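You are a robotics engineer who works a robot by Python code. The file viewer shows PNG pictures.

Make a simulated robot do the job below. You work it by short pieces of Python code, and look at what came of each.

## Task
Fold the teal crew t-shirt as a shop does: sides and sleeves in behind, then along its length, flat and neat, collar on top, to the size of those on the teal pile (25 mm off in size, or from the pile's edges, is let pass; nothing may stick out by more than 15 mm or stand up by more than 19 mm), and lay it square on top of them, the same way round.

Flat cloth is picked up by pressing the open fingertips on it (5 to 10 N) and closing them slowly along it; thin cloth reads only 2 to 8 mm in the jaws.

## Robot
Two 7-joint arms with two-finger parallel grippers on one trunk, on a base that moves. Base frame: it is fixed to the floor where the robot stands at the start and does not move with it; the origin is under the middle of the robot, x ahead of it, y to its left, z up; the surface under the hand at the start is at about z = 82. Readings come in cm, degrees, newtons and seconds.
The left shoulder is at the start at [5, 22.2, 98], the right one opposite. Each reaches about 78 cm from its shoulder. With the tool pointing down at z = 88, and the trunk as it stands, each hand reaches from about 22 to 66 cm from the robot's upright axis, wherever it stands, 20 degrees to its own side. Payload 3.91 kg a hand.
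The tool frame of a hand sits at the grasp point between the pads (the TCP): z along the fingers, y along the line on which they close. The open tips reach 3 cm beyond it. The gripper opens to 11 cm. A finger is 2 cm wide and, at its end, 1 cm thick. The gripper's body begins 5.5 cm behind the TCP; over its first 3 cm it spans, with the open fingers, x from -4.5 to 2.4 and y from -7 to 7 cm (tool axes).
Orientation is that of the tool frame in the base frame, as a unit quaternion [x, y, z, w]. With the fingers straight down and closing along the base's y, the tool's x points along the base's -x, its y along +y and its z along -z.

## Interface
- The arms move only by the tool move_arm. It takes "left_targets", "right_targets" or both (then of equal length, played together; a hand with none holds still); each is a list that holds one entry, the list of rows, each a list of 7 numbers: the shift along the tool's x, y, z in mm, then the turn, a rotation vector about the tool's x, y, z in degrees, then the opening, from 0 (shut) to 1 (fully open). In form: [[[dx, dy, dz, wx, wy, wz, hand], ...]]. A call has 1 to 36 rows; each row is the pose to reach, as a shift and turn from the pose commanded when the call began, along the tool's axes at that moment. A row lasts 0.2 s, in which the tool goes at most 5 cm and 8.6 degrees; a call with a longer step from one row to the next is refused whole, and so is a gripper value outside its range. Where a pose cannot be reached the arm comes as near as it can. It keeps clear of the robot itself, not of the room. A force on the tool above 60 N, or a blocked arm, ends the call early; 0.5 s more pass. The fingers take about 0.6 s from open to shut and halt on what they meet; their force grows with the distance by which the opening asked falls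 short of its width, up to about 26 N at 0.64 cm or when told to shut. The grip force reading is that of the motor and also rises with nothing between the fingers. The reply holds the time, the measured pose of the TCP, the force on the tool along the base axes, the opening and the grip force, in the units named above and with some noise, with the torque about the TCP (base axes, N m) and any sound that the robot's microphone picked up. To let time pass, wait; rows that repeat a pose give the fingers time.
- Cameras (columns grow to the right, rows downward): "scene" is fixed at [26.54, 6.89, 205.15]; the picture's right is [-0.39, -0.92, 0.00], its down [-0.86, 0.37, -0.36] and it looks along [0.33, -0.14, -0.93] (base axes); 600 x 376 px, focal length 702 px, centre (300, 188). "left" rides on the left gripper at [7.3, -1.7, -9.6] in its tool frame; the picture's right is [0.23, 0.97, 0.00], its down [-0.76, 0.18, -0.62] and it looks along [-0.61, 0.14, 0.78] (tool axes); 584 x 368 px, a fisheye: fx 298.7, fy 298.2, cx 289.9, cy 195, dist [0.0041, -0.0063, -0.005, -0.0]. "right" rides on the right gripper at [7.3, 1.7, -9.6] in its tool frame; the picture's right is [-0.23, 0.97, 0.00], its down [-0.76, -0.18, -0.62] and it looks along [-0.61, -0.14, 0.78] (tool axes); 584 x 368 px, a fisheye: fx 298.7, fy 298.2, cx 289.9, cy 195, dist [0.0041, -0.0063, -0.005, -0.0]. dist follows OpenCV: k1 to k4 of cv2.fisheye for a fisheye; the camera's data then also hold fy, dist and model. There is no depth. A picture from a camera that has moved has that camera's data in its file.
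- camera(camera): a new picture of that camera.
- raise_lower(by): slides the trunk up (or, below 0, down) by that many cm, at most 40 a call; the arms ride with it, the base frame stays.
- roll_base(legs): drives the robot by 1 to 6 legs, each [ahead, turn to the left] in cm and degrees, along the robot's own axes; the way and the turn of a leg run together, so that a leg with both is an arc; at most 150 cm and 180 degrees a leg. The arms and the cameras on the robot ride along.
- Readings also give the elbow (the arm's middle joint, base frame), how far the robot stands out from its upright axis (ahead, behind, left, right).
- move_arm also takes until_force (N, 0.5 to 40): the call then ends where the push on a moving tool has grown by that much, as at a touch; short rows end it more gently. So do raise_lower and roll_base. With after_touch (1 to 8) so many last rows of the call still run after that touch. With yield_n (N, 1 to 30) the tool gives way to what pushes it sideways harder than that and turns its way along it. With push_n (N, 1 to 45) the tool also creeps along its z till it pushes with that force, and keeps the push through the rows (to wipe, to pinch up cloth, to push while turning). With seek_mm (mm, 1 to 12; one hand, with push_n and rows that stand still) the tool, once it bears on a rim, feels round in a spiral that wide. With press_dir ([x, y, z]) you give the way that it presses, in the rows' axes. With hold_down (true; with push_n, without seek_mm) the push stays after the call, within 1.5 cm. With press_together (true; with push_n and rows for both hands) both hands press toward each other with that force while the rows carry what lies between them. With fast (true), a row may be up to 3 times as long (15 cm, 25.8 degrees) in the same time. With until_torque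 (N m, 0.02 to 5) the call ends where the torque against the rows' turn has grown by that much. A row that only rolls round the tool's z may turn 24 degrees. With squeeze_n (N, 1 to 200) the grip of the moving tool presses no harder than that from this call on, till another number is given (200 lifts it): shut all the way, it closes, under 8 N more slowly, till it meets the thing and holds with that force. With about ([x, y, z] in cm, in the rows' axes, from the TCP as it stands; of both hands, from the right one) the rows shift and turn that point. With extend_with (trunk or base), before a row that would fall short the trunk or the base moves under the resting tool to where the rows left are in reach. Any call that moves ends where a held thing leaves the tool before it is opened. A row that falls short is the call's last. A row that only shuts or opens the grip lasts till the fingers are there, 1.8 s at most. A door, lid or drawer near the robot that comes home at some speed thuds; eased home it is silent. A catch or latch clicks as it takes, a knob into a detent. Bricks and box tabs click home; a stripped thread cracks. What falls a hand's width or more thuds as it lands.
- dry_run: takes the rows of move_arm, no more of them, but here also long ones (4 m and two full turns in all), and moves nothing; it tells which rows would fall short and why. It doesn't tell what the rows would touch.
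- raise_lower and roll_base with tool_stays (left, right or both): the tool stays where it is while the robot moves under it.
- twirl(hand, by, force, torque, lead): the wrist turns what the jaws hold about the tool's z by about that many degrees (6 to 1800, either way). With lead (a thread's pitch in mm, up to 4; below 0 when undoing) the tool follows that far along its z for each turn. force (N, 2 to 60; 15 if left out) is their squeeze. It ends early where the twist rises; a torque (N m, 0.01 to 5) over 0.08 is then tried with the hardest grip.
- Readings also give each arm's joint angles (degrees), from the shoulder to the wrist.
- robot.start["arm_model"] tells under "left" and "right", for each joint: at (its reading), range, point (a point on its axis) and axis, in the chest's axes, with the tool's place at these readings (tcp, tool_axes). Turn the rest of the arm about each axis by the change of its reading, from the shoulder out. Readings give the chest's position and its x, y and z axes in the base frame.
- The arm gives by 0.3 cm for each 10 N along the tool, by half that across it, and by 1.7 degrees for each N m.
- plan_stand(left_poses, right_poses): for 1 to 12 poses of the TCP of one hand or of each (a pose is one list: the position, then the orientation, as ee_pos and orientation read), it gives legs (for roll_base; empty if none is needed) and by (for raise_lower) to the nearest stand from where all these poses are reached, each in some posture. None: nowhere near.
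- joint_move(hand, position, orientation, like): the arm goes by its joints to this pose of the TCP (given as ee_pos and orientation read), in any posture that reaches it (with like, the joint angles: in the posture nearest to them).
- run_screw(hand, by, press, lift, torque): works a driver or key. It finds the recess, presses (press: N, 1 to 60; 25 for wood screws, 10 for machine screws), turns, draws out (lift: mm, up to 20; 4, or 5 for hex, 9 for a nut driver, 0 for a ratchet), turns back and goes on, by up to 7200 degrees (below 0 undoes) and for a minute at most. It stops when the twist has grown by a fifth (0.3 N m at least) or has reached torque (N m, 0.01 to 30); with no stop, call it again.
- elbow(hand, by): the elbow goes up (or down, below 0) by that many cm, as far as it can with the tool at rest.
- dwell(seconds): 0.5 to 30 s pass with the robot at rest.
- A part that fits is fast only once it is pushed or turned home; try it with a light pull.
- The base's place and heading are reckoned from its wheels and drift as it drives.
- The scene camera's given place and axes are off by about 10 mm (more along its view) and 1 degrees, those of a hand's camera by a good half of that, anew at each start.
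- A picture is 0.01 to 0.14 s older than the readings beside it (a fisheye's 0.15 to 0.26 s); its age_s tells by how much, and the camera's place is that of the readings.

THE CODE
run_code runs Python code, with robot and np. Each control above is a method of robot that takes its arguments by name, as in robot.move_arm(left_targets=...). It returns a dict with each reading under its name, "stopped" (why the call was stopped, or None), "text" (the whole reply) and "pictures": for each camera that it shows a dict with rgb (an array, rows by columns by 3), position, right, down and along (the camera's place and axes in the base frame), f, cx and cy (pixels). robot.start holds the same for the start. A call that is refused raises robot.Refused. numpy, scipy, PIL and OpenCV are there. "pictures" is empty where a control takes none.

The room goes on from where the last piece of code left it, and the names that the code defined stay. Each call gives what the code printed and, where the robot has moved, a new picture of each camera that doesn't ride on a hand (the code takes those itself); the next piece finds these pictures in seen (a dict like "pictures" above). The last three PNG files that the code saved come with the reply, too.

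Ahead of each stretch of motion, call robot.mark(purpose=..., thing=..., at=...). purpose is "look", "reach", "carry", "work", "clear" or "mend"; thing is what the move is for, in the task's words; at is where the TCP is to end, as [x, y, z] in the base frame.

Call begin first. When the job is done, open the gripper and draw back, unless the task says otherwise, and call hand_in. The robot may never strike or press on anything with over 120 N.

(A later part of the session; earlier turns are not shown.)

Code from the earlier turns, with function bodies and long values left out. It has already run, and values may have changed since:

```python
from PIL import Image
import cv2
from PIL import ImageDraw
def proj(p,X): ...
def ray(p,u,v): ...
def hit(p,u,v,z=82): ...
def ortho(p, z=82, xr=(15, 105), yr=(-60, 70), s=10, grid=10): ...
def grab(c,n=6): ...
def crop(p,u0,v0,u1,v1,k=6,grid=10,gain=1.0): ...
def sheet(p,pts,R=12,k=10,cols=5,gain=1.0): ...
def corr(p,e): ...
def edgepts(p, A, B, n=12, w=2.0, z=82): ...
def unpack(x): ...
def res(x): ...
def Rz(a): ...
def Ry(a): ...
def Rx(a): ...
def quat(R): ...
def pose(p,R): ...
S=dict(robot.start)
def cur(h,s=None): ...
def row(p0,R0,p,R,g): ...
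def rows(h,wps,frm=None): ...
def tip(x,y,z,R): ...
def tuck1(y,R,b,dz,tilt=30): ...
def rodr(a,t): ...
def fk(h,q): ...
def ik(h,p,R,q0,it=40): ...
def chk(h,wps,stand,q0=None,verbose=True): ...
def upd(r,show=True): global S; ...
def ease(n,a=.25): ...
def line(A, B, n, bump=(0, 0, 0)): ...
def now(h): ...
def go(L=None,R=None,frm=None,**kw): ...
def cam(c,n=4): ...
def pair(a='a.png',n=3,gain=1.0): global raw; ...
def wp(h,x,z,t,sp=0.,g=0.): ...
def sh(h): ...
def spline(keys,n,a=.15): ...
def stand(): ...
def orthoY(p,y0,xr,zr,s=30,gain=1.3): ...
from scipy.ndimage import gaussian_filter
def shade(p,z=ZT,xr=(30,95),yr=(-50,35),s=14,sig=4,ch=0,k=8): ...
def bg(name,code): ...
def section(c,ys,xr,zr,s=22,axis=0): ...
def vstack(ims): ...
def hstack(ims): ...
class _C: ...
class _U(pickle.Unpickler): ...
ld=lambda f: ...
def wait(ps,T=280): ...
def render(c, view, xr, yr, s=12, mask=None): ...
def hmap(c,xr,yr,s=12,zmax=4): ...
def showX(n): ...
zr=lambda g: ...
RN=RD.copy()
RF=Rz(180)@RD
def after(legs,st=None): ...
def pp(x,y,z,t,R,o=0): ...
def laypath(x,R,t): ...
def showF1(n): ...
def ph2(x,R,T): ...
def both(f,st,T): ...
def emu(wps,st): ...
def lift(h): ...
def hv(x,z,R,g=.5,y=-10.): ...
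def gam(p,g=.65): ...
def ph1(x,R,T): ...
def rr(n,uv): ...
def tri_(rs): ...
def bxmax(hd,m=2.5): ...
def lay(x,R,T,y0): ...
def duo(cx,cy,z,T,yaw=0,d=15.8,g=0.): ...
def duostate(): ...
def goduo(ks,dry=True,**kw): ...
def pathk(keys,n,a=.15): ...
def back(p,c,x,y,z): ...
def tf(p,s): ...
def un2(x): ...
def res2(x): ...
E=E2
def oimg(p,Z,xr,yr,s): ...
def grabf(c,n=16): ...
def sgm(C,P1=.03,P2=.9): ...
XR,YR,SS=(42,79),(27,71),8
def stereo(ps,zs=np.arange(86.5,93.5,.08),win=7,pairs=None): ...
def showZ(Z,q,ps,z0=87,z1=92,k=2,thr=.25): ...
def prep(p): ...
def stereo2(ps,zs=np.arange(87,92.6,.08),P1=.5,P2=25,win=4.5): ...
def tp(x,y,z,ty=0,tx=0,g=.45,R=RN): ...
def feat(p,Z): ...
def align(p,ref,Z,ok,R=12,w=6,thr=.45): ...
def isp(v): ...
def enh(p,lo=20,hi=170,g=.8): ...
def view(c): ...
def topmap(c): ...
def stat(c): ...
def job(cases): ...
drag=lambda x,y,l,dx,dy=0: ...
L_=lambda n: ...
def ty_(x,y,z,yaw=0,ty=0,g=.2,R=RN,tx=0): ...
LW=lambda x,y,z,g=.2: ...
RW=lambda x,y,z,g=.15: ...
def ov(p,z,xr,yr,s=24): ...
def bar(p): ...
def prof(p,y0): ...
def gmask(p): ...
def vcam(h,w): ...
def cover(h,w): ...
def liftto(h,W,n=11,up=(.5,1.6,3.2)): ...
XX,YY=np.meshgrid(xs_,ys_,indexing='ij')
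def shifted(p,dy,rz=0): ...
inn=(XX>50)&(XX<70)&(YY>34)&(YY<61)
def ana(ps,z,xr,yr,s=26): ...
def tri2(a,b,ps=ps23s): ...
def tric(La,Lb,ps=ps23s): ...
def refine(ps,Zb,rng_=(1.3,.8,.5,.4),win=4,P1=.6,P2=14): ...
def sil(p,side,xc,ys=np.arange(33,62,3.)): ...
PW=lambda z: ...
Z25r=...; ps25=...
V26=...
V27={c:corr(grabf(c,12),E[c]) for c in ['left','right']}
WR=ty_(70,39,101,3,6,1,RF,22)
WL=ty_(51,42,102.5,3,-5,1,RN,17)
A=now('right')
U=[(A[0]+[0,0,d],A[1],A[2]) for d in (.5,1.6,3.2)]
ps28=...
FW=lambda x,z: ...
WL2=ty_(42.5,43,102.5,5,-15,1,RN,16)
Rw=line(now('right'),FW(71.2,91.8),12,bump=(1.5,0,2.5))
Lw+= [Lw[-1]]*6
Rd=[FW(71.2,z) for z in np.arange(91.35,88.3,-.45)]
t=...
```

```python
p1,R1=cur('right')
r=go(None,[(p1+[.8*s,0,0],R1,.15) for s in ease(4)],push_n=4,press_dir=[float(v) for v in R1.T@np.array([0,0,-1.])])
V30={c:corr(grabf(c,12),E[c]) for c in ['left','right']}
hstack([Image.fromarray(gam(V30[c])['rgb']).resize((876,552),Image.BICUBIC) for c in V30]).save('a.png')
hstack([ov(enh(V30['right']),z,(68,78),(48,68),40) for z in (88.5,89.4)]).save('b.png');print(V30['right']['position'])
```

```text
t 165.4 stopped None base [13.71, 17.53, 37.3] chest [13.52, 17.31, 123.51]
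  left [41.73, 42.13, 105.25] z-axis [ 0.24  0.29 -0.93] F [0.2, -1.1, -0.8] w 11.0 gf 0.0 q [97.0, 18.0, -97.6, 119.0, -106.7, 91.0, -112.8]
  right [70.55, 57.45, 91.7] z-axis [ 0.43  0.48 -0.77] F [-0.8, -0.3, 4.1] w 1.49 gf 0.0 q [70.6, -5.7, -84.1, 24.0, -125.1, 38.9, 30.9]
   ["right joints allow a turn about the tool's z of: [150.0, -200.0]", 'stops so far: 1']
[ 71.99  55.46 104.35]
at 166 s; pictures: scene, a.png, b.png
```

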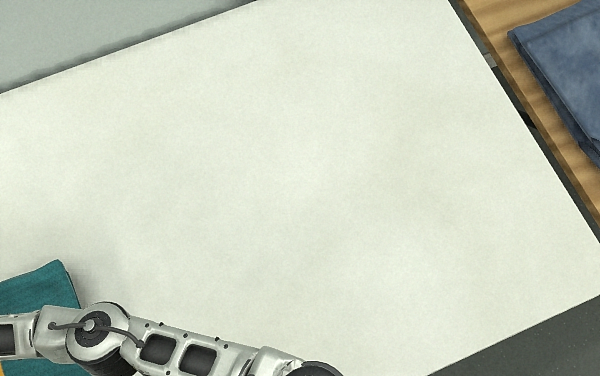

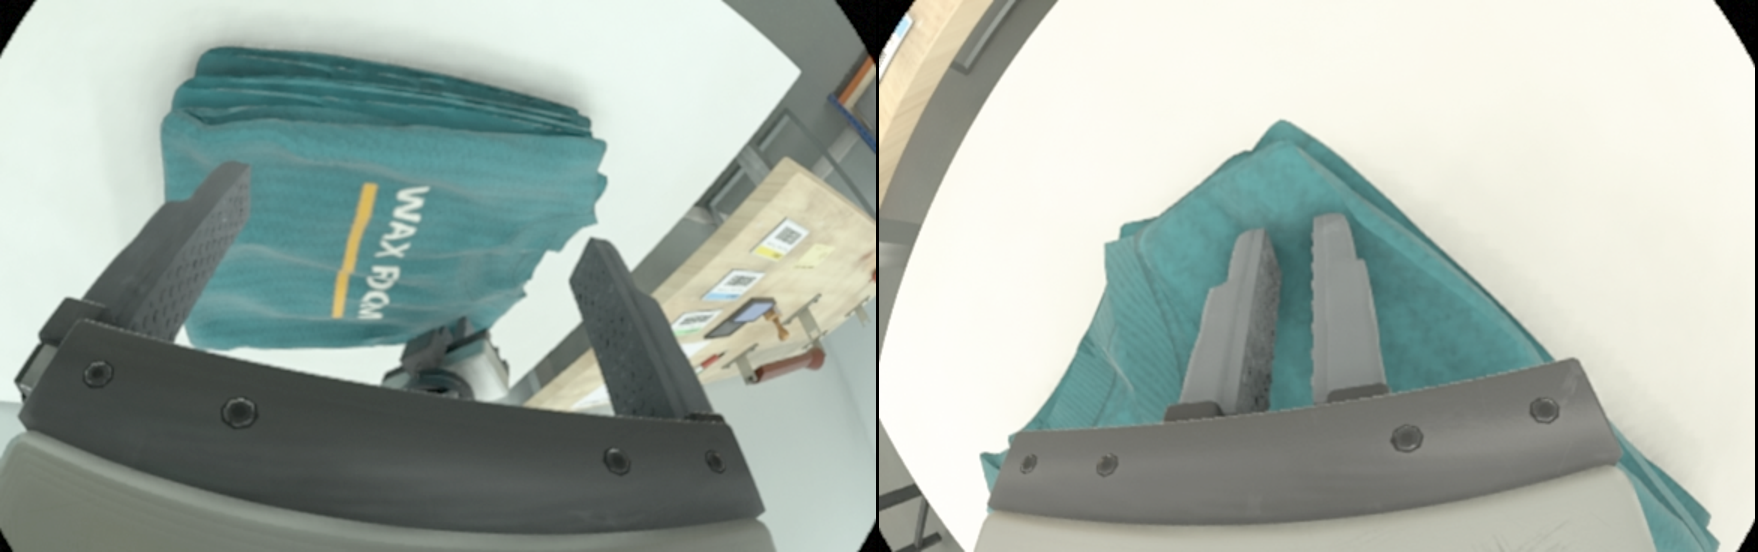

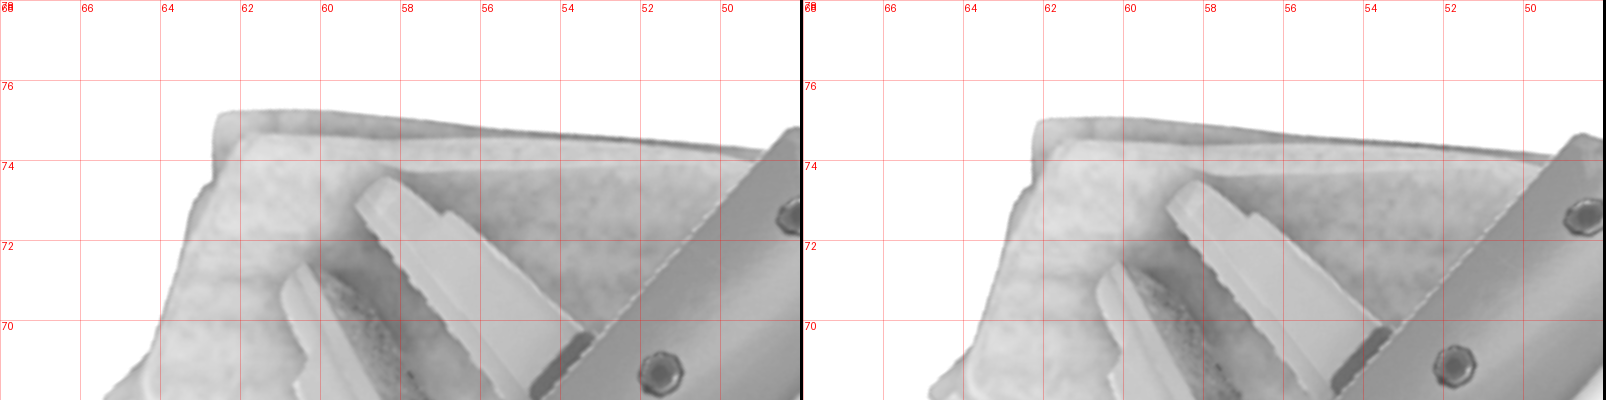

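```python
p1,R1=cur('right')
QW=lambda z:ty_(64.6,52.2,z,18,-20,.3,RF)
U=[(p1+d,R1,.15) for d in ([-.2,0,-.08],[-.42,0,-.08],[-.45,0,.5],[-.45,0,1.7],[-.6,-.1,3.2])]
Rw=U+line(U[-1],QW(92.7),7,bump=(0,0,1.2));Rd=[QW(z) for z in np.arange(92.25,88.5,-.45)]
chk('right',[Rw[-4],Rw[-1],Rd[-1]],stand())
t=robot.dry_run(right_targets=rows('right',Rw+Rd))['text'];print(t)
if 'every row' in t:
    robot.mark(purpose='reach',thing='teal crew t-shirt (lump below the collar)',at=list(Rw[-1][0].round(1)))
    go(None,Rw)
    V31={c:corr(grabf(c,12),E[c]) for c in ['left','right']}
    hstack([Image.fromarray(gam(V31[c])['rgb']).resize((876,552),Image.BICUBIC) for c in V31]).save('a.png')
    hstack([ov(enh(V31['right']),z,(58,78),(44,68),30) for z in (88.5,91.3)]).save('b.png');print(V31['right']['position'])
```

```text
r [66.18 54.1  96.42] [  76.    2.  -84.   48. -127.   67.   59.] err 0.0 elb [ 53.  21. 116.] mg 25 j2
r [63.62 51.88 95.52] [  75.    1.  -83.   48. -124.   78.   70.] err 0.0 elb [ 53.  22. 116.] mg 24 j2
r [63.62 51.88 91.47] [  72.   -2.  -85.   43. -125.   73.   69.] err 0.0 elb [ 52.  22. 115.] mg 21 j2
every row is in reach
t 168.5 stopped None base [13.72, 17.53, 37.3] chest [13.56, 17.32, 123.51]
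  left [41.77, 42.14, 105.24] z-axis [ 0.24  0.29 -0.93] F [0.2, -1.1, -0.8] w 11.0 gf 0.0 q [97.0, 18.0, -97.6, 119.0, -106.7, 91.0, -112.8]
  right [63.75, 51.81, 95.36] z-axis [ 0.33  0.1  -0.94] F [0.9, 0.3, 1.2] w 3.29 gf 0.1 q [75.3, 0.1, -83.0, 47.6, -124.4, 77.9, 69.3]
   ["right joints allow a turn about the tool's z of: [110.0, -240.0]", 'stops so far: 1']
[ 68.14  50.76 107.42]
at 168 s; pictures: scene, a.png, b.png
```

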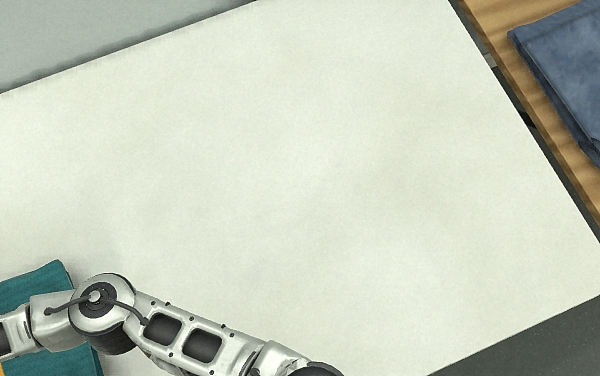

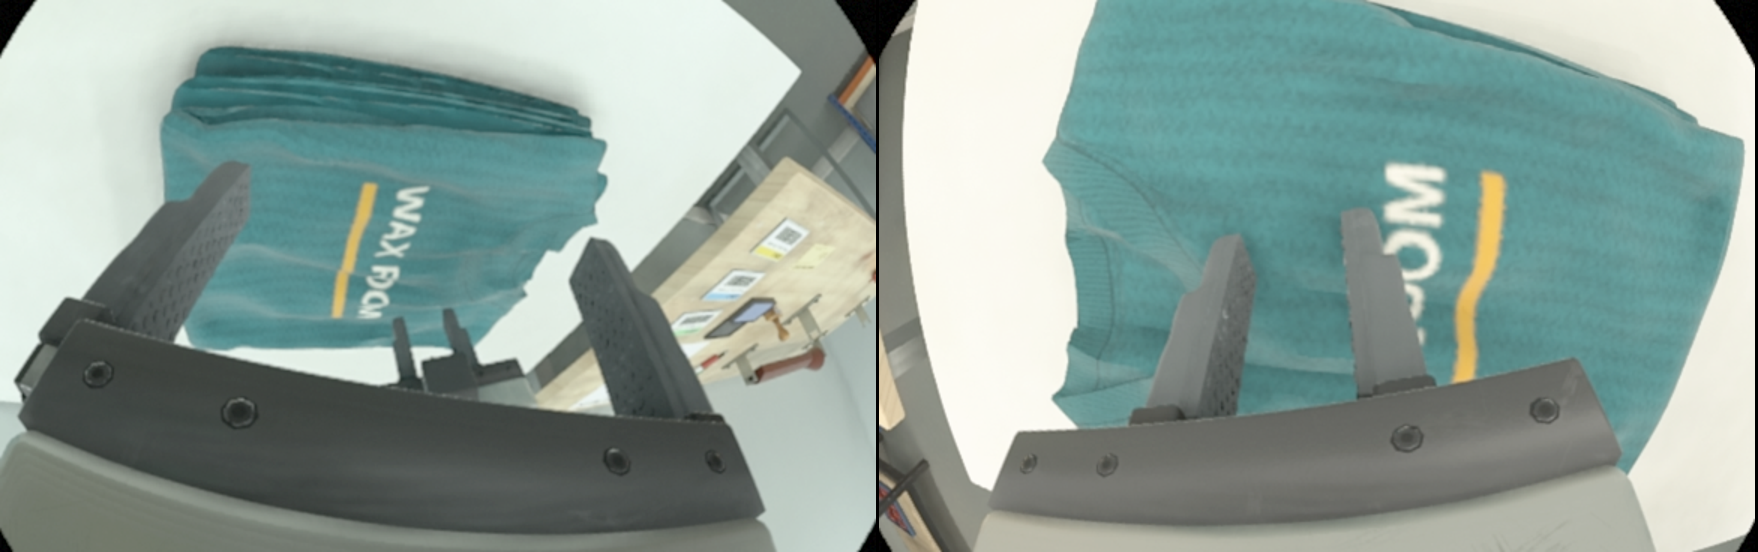

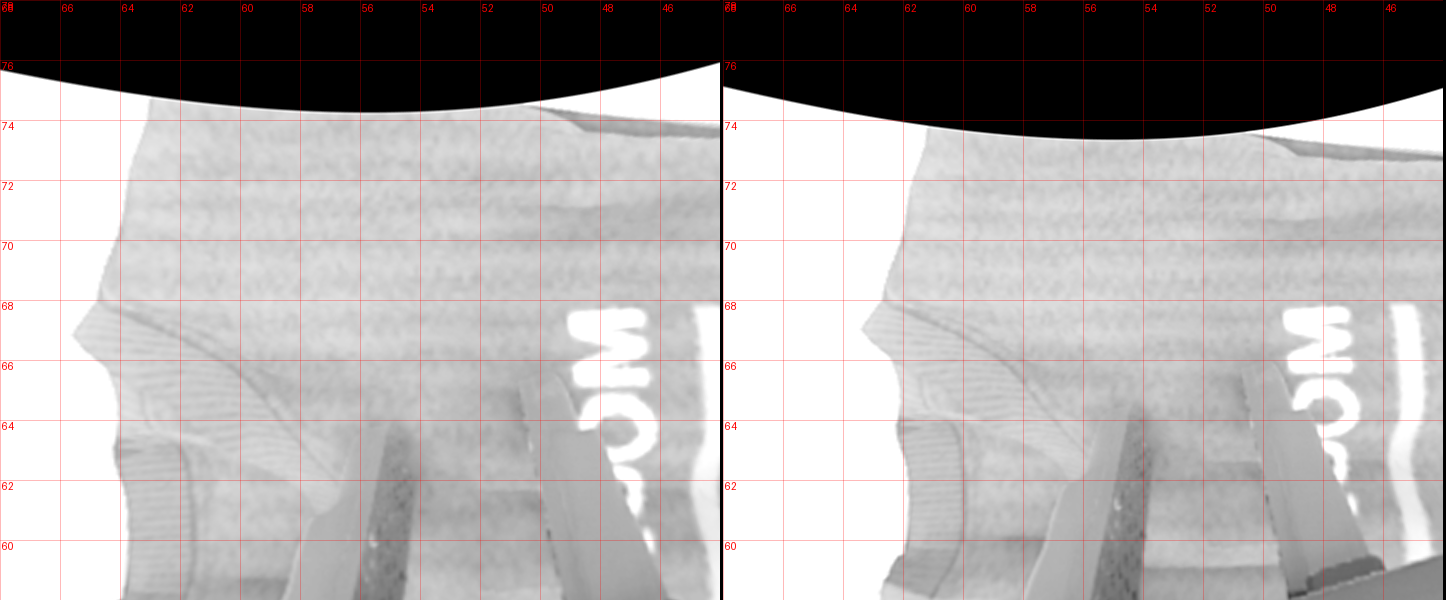

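```python
robot.mark(purpose='work',thing='teal crew t-shirt (pat the lump flat)',at=[63.6,51.8,92.2])
p0,R0=cur('right')
r=go(None,[(p0+[-.3*min(d,1),0,-d],R0,.3) for d in np.arange(.45,3.7,.45)],until_force=6)
p1,R1=cur('right');print('tip',p1+3*R1[:,2],S['right_wrist_force'])
WR=ty_(70,39,101,3,6,1,RF,22);WL=ty_(50,42,102.5,3,-6,1,RN,17)
A=now('right');U=[(A[0]+[0,0,d],A[1],A[2]) for d in (.5,1.6,3.2)];Rw=U+line(U[-1],WR,9,bump=(1.,0,1.5))
Lw=[now('left')]*6+line(now('left'),WL,6)
t=robot.dry_run(left_targets=rows('left',Lw),right_targets=rows('right',Rw))['text'];print(t)
if 'every row' in t:
    robot.mark(purpose='clear',thing='teal crew t-shirt',at=list(WR[0].round(1)))
    go(Lw,Rw)
    ps32=[corr(grabf(c,24),E[c]) for c in ['left','right']]
    hstack([Image.fromarray(gam(p_)['rgb']).resize((876,552),Image.BICUBIC) for p_ in ps32]).save('a.png')
    ps32s=[ps32[0],shifted(ps32[1],-.06)]
    Z32,q32=stereo2(ps32s,zs=np.arange(87.5,92.8,.08))
    Z32r,q32r=refine(ps32s,np.clip(Z25r,89,91.1))
    hstack([showZ(Z32,q32,None,88,92,k=2,thr=.2),showZ(Z32r,q32r,None,88,92,k=2,thr=.2)]).save('b.png')
    vstack([hstack([ortho(gam(p_),89.5,(40,80),(26,72),18,5) for p_ in ps32]),hstack([ov(enh(ps32[0]),88.6,(43,53),(48,68),40),ov(enh(ps32[1]),88.6,(68,78),(48,68),40)])]).save('c.png')
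```

```text
t 170.4 stopped None base [13.72, 17.53, 37.3] chest [13.52, 17.3, 123.52]
  left [41.74, 42.13, 105.25] z-axis [ 0.24  0.29 -0.93] F [0.2, -1.1, -0.8] w 11.0 gf 0.0 q [97.0, 18.0, -97.7, 119.0, -106.8, 91.0, -112.8]
  right [63.42, 51.91, 92.05] z-axis [ 0.33  0.1  -0.94] F [0.5, 0.1, 5.9] w 3.29 gf 0.0 q [72.3, -1.6, -84.3, 43.9, -125.8, 73.8, 69.2]
   ["right joints allow a turn about the tool's z of: [110.0, -240.0]", 'stops so far: 1']
tip [64.41 52.22 89.23] [0.5, 0.1, 5.9]
every row is in reach
t 173.3 stopped None base [13.71, 17.53, 37.3] chest [13.54, 17.33, 123.51]
  left [49.71, 41.18, 105.3] z-axis [ 0.09  0.29 -0.95] F [-1.8, 0.3, -0.2] w 11.0 gf 0.0 q [96.1, 3.8, -96.9, 90.9, -99.1, 93.0, -128.4]
  right [70.44, 37.81, 103.6] z-axis [-0.12  0.36 -0.92] F [-1.8, 0.4, 1.6] w 11.0 gf 0.1 q [72.0, 33.8, -61.7, 69.0, -95.8, 83.9, 63.2]
   ["left joints allow a turn about the tool's z of: [40.0, -310.0]", "right joints allow a turn about the tool's z of: [110.0, -230.0]", 'stops so far: 1']
at 173 s; pictures: scene, a.png, b.png, c.png
```

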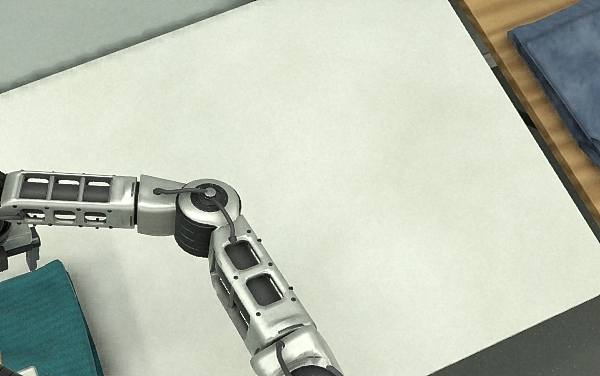

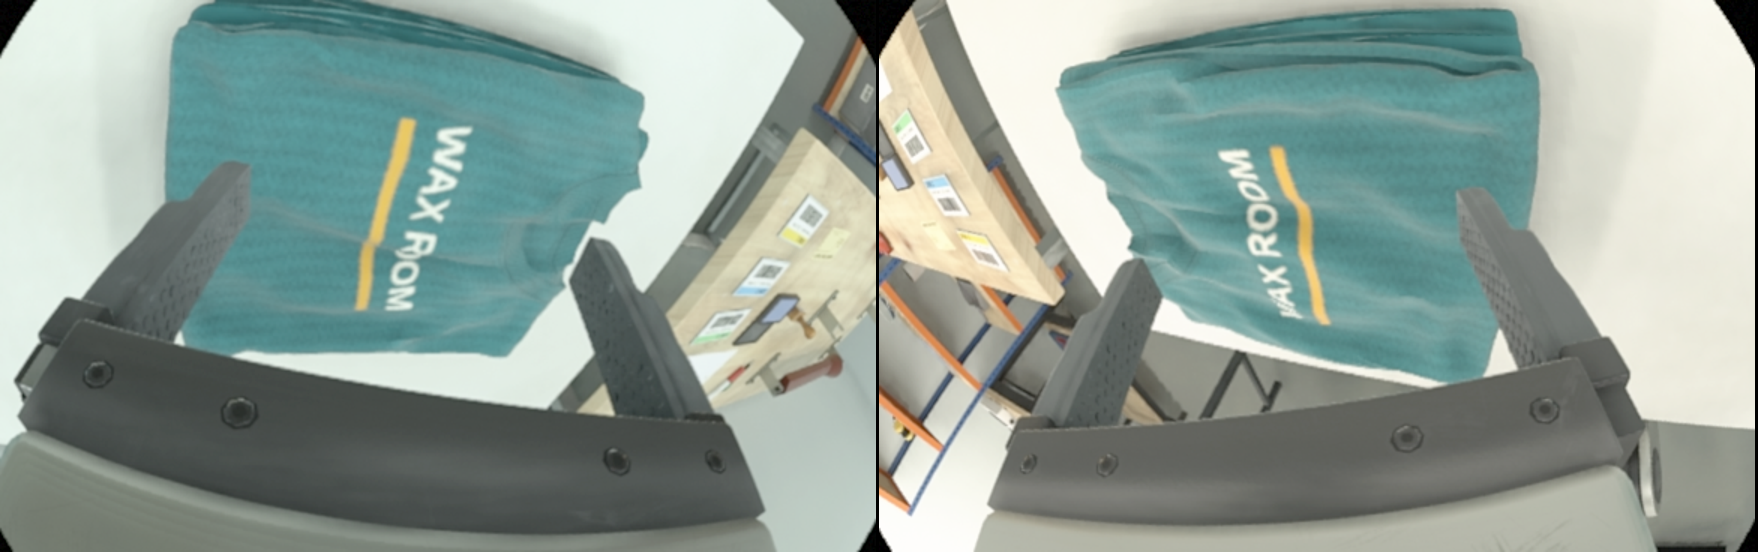

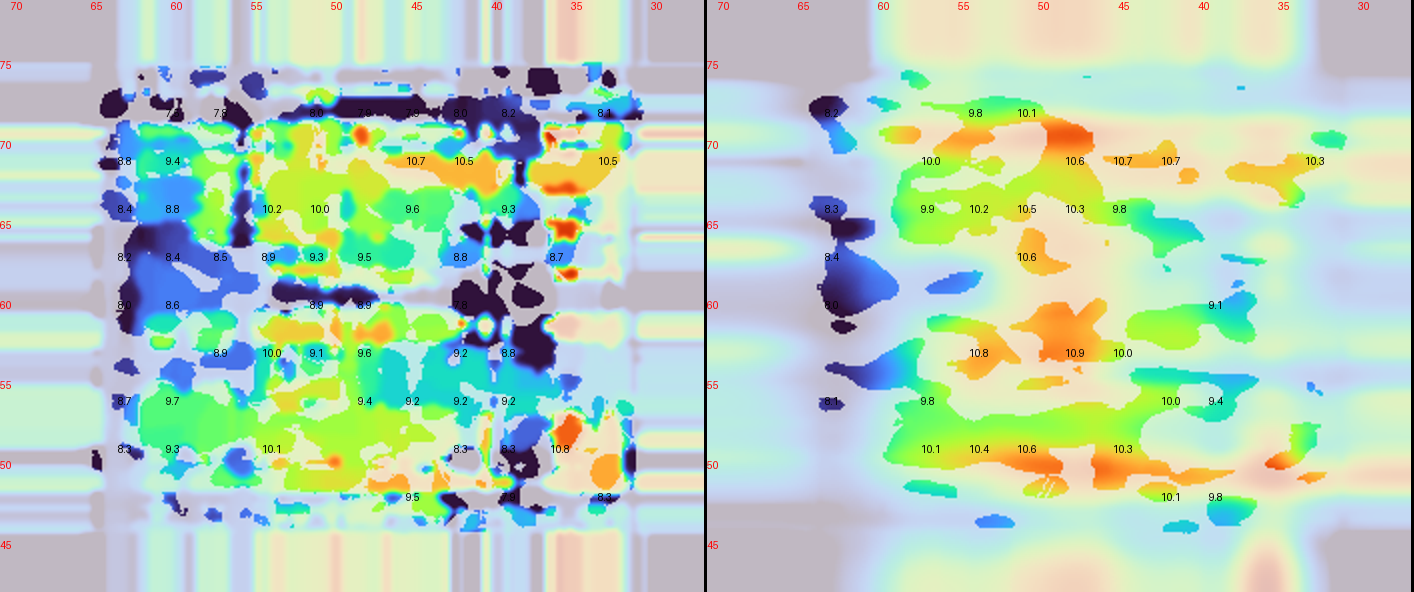

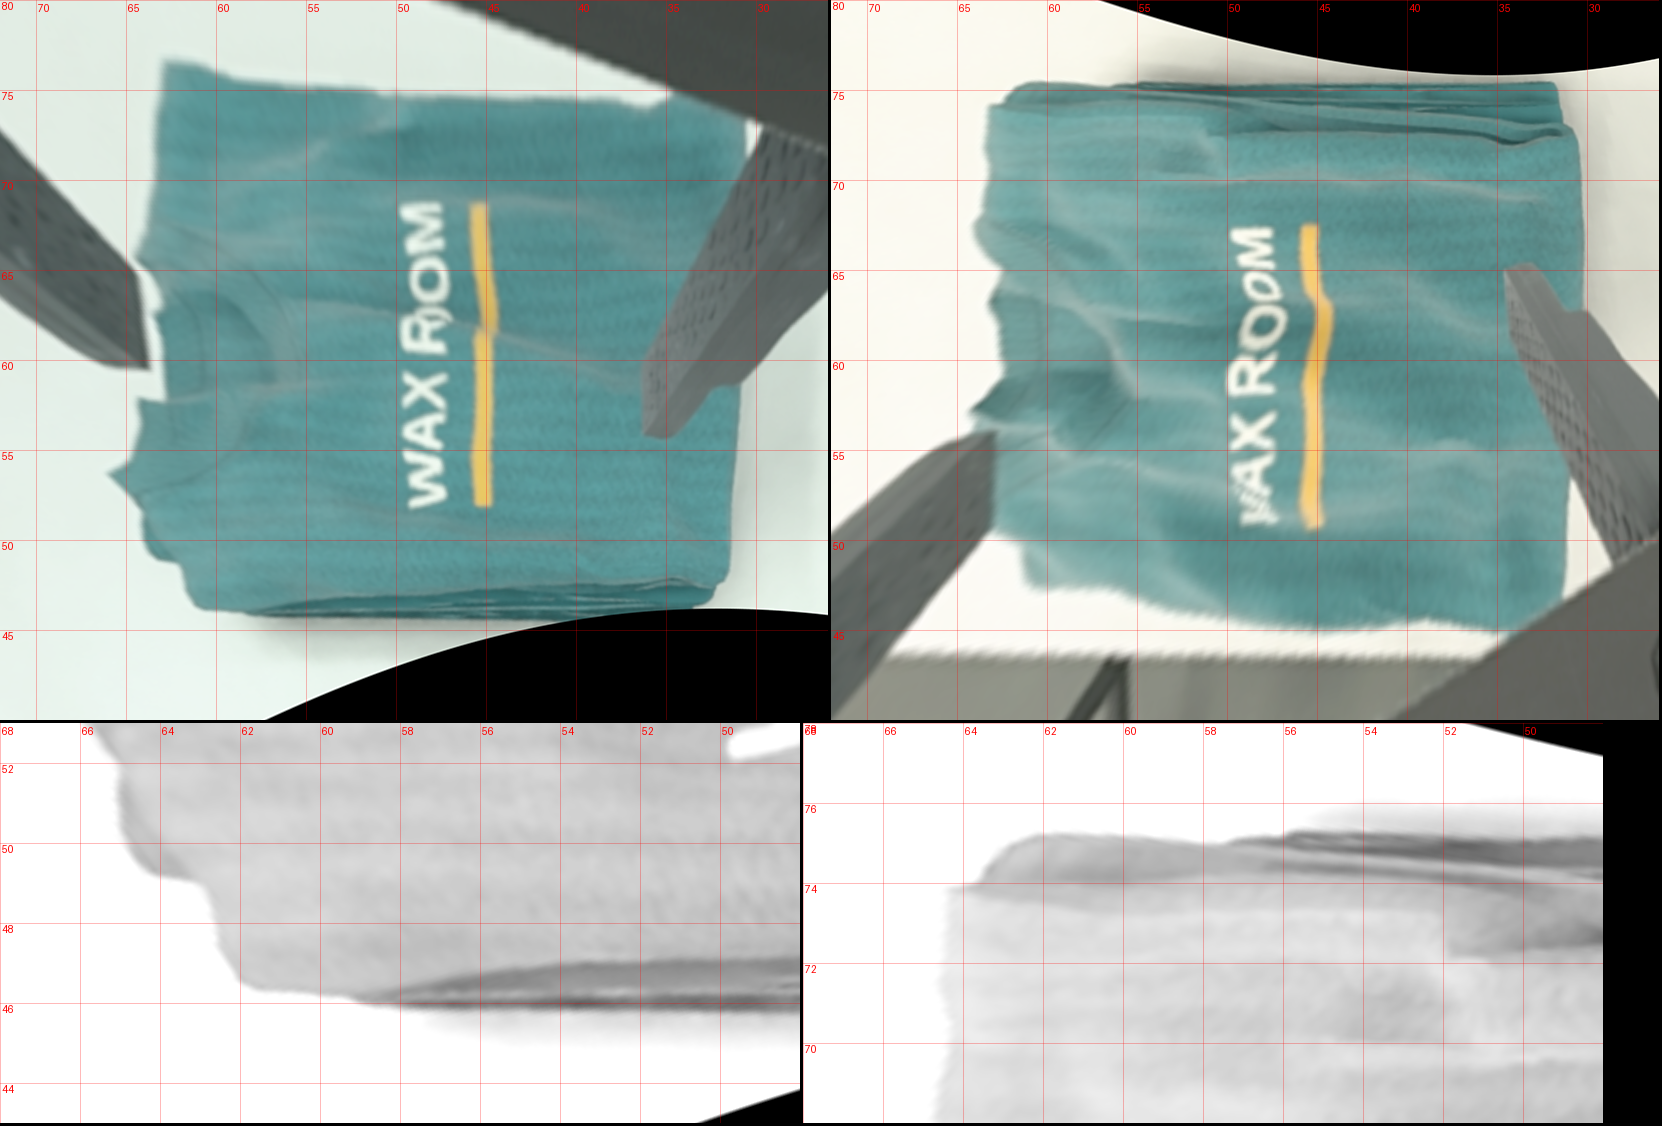

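```python
sc={}
for dy in [0,.1,.2,.3,.4]:
    Z_,q_=stereo2([ps32[0],shifted(ps32[1],dy)],zs=np.arange(88,92.5,.1));sc[dy]=q_[inn].mean();print(dy,round(float(sc[dy]),3))
dy=max(sc,key=sc.get);ps32s=[ps32[0],shifted(ps32[1],dy)]
Z32,q32=stereo2(ps32s,zs=np.arange(87.5,92.8,.08));Z32r,q32r=refine(ps32s,np.clip(Z25r,89,91.1))
hstack([showZ(Z32,q32,None,88,92,k=2,thr=.2),showZ(Z32r,q32r,None,88,92,k=2,thr=.2)]).save('b.png')
m=(q32r>.25)&(XX>48)&(XX<73)&(YY>32)&(YY<62);print('median',np.median(Z32r[m]).round(2),'max',Z32r[m].max().round(2),XX[m][Z32r[m].argmax()],YY[m][Z32r[m].argmax()])
print('near',sil(ps32s[1],0,48));print('far',sil(ps32s[0],0,72))
hstack([ana(ps32s,z,(50,69),(42,54)) for z in [90.3,90.6,90.9,91.2,91.5]]).save('a.png')
```

```text
0 0.265
0.1 0.32
0.2 0.358
0.3 0.325
0.4 0.262
median 90.3 max 91.57 70.9375 34.5625
near [91.0, 91.3, 91.1, 91.3, 91.3, 91.0, 90.7, 90.3, 89.8, 89.8]
far [91.3, 91.0, 91.3, 91.4, 91.3, 91.5, 91.8, 91.8, 92.2, 92.2]
at 173 s; pictures: b.png, a.png
```

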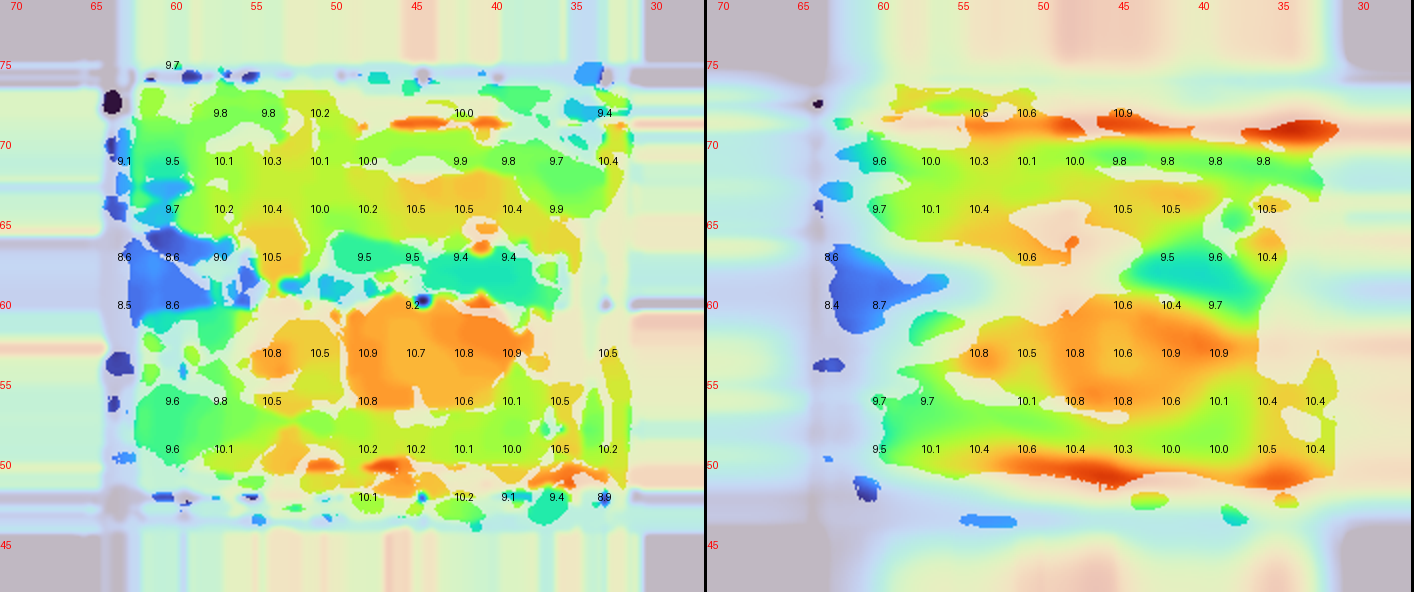

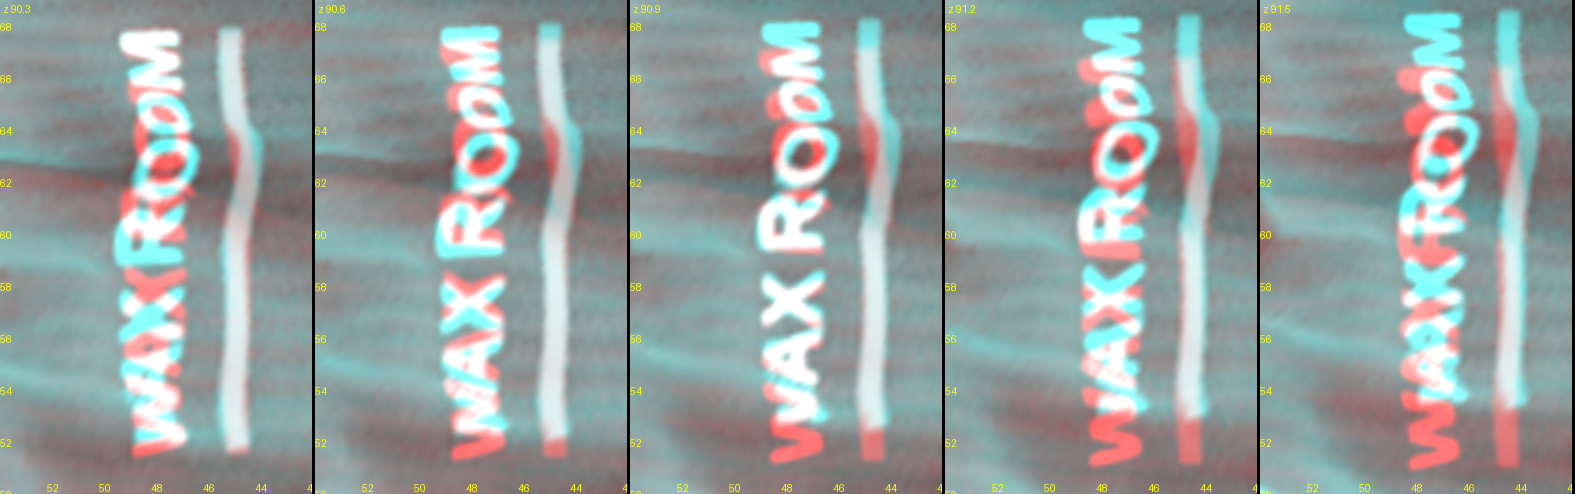

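```python
hstack([crop(enh(ps32[0],60,170),250,100,420,230,5,20),crop(enh(ps32[1],60,170),140,80,310,210,5,20)]).save('a.png')
qs=[prep(p) for p in ps32s];zs=np.arange(88.5,92.6,.06);Cs=[]
for z in zs:
    F=[]
    for p_ in qs:
        a=oimg(p_,z,XR,YR,SS);m_=(a[...,1]>.7)*1.;g=a[...,0];G=lambda v,s:gaussian_filter(v*m_,s)/np.maximum(gaussian_filter(m_,s),.02)
        b=(G(g,.8)-G(g,2.5))*m_;n=(b-G(b,(.01,6)))*m_;F.append(n/np.sqrt(gaussian_filter(n*n,4)+2e-6))
    Cs.append(gaussian_filter(F[0]*F[1],(3,8)))
Cs=np.array(Cs);ims=[]
for y in [51,53,55,57]:
    j=int((YR[1]-y)*SS);M=Cs[::-1,::-1,j];im=Image.fromarray(cv2.applyColorMap((np.clip(M/.6,0,1)*255).astype(np.uint8),cv2.COLORMAP_INFERNO)[...,::-1].copy()).resize((M.shape[1]*5,M.shape[0]*3));d=ImageDraw.Draw(im)
    for x in range(44,79,2): d.text(((x-XR[0])*SS*5-6,0),str(x),fill='white')
    for z in range(89,93): d.text((0,(zs[-1]-z)/.06*3-5),str(z),fill='cyan');d.line([(20,(zs[-1]-z)/.06*3),(im.size[0],(zs[-1]-z)/.06*3)],fill=(70,70,70))
    d.text((30,14),'y %d'%y,fill='yellow');ims.append(im)
vstack(ims).save('b.png')
```

```text
at 173 s; pictures: a.png, b.png
```

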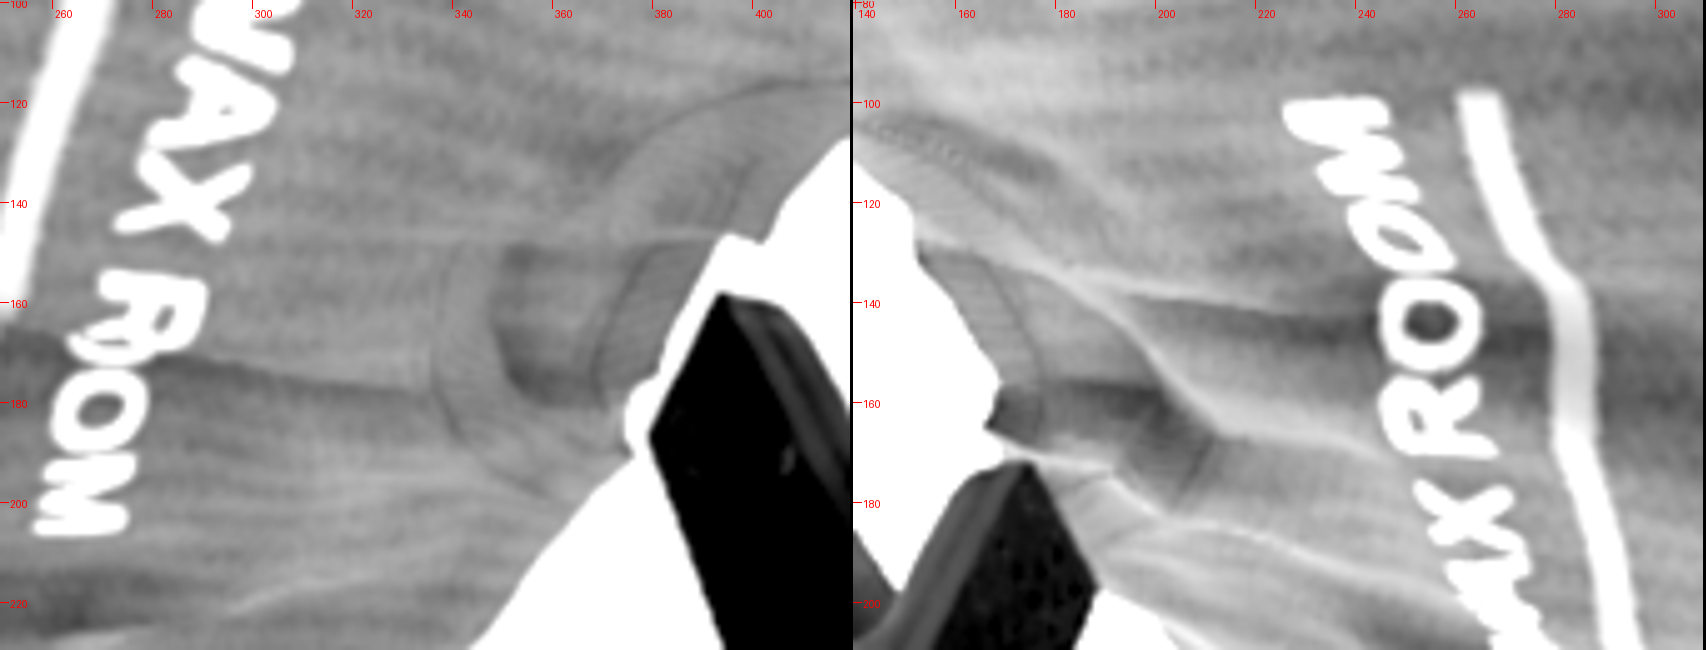

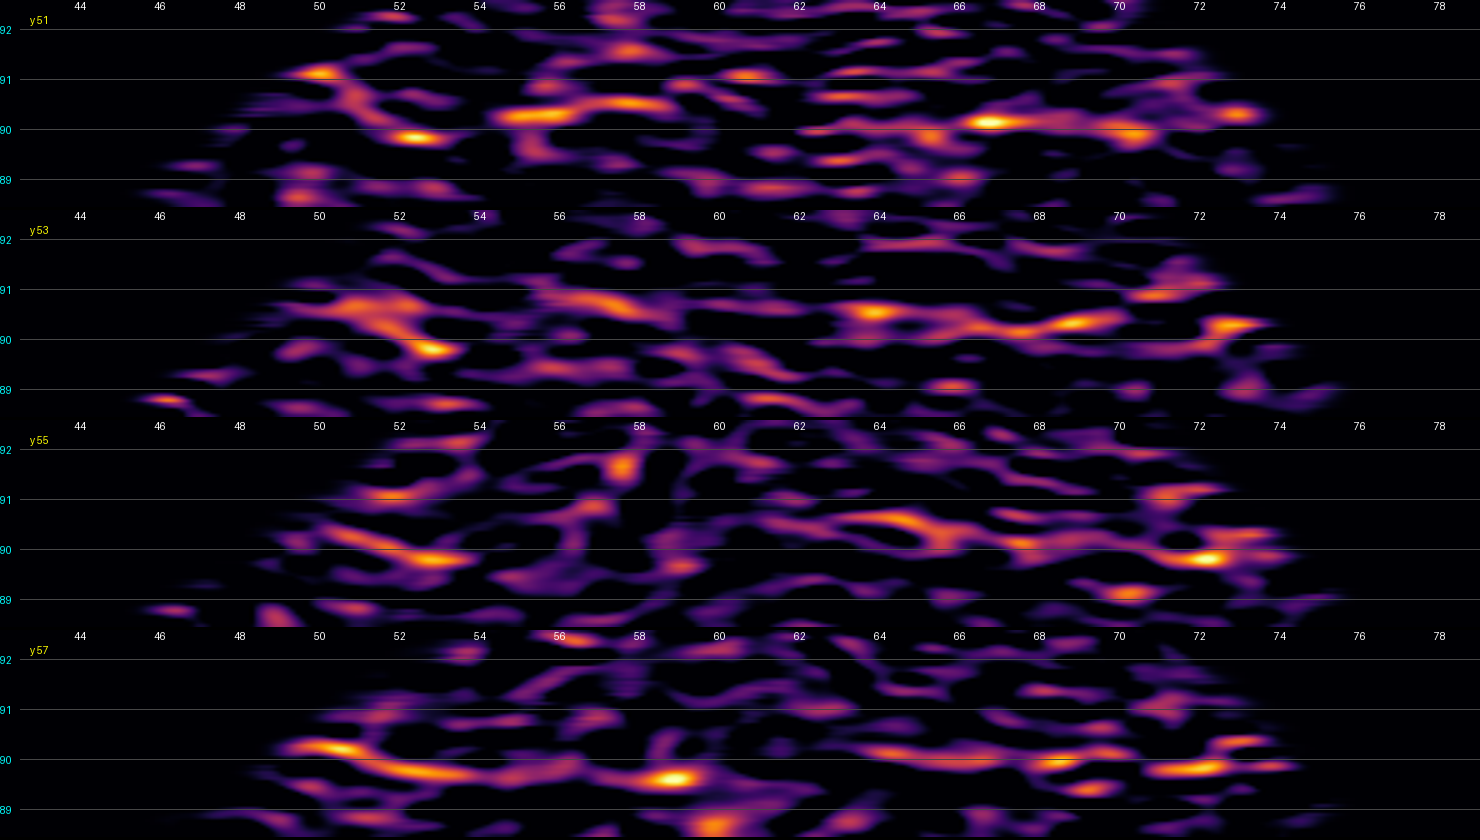

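```python
WL=ty_(36,42,109,8,-14,1,RN,14);WR=ty_(56,16,108,10,0,1,RF,22)
Lw=line(now('left'),WL,9);Rw=line(now('right'),WR,9)
chk('left',[WL],stand());chk('right',[Rw[4],WR],stand())
t=robot.dry_run(left_targets=rows('left',Lw),right_targets=rows('right',Rw))['text'];print(t)
if 'every row' in t:
    robot.mark(purpose='clear',thing='teal crew t-shirt on the teal pile',at=list(WL[0].round(1)))
    go(Lw,Rw)
    ps33=[corr(grabf(c,12),E[c]) for c in ['left','right']]
    hstack([Image.fromarray(gam(p_)['rgb']).resize((876,552),Image.BICUBIC) for p_ in ps33]).save('a.png')
    hstack([ortho(gam(p_),89.5,(40,80),(26,72),14,5) for p_ in ps33]).save('b.png')
```

```text
l [ 35.38  41.2  111.82] [ 111.   23.  -94.  131.  -89.   91. -105.] err 0.0 elb [ 19.  62. 134.] mg 13 j4
r [ 62.26  24.65 107.72] [ 64.  63. -55. 111. -88.  84.  74.] err 0.0 elb [ 58. -10. 118.] mg 31 j6
r [ 56.2   14.89 110.78] [ 60.  90. -49. 132. -75.  78.  70.] err 0.0 elb [ 51. -20. 124.] mg 12 j4
every row is in reach
t 175.6 stopped None base [13.72, 17.53, 37.3] chest [13.56, 17.32, 123.51]
  left [35.47, 41.09, 111.88] z-axis [ 0.2   0.27 -0.94] F [1.6, -0.3, -1.8] w 11.0 gf 0.1 q [103.8, 23.1, -87.4, 130.3, -91.8, 98.5, -104.7]
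  right [56.17, 14.88, 110.76] z-axis [-0.07  0.37 -0.92] F [0.1, 0.1, 1.8] w 11.0 gf 0.0 q [59.9, 90.0, -48.6, 132.2, -74.6, 77.4, 69.6]
   ["left joints allow a turn about the tool's z of: [60.0, -270.0]", "right joints allow a turn about the tool's z of: [100.0, -240.0]", 'stops so far: 1']
at 176 s; pictures: scene, a.png, b.png
```

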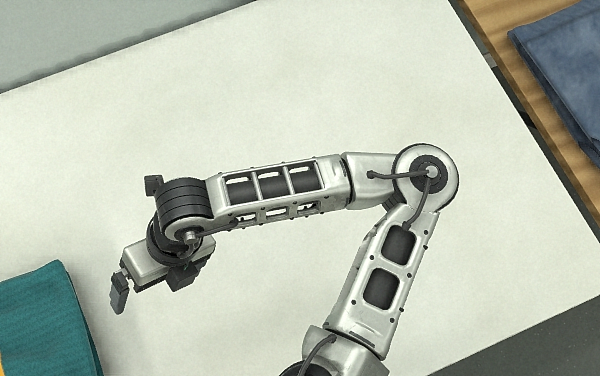

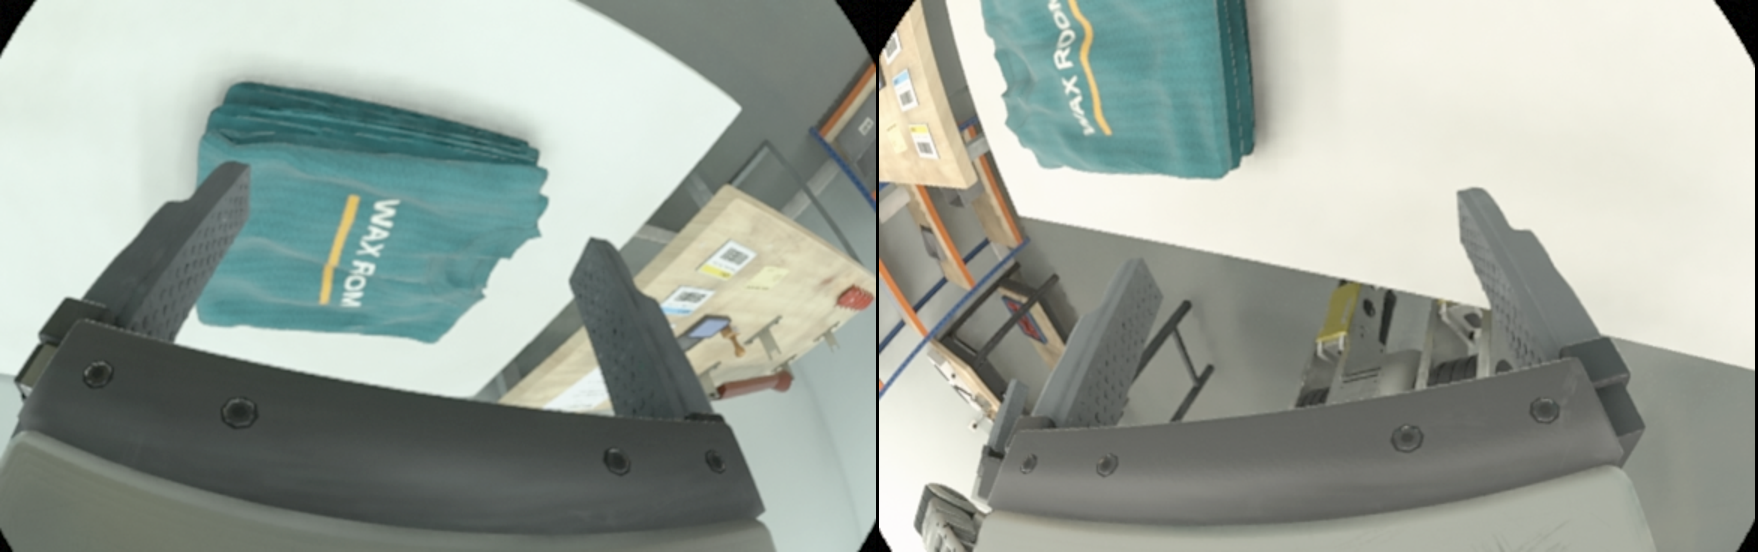

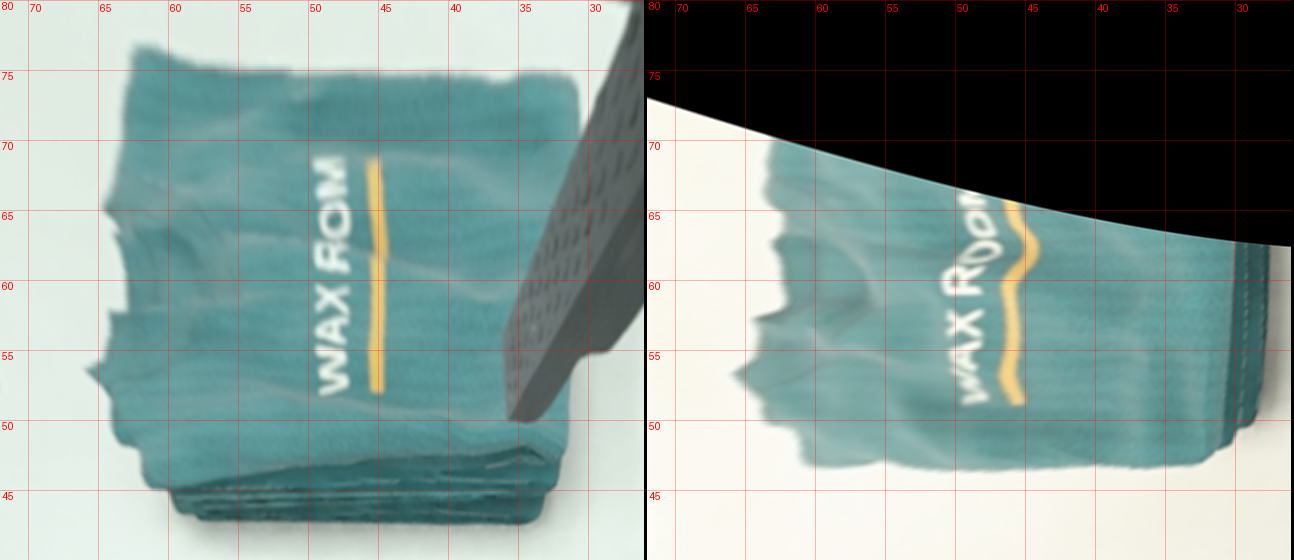

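Request:
hand_in()

```text
Handed in.
```

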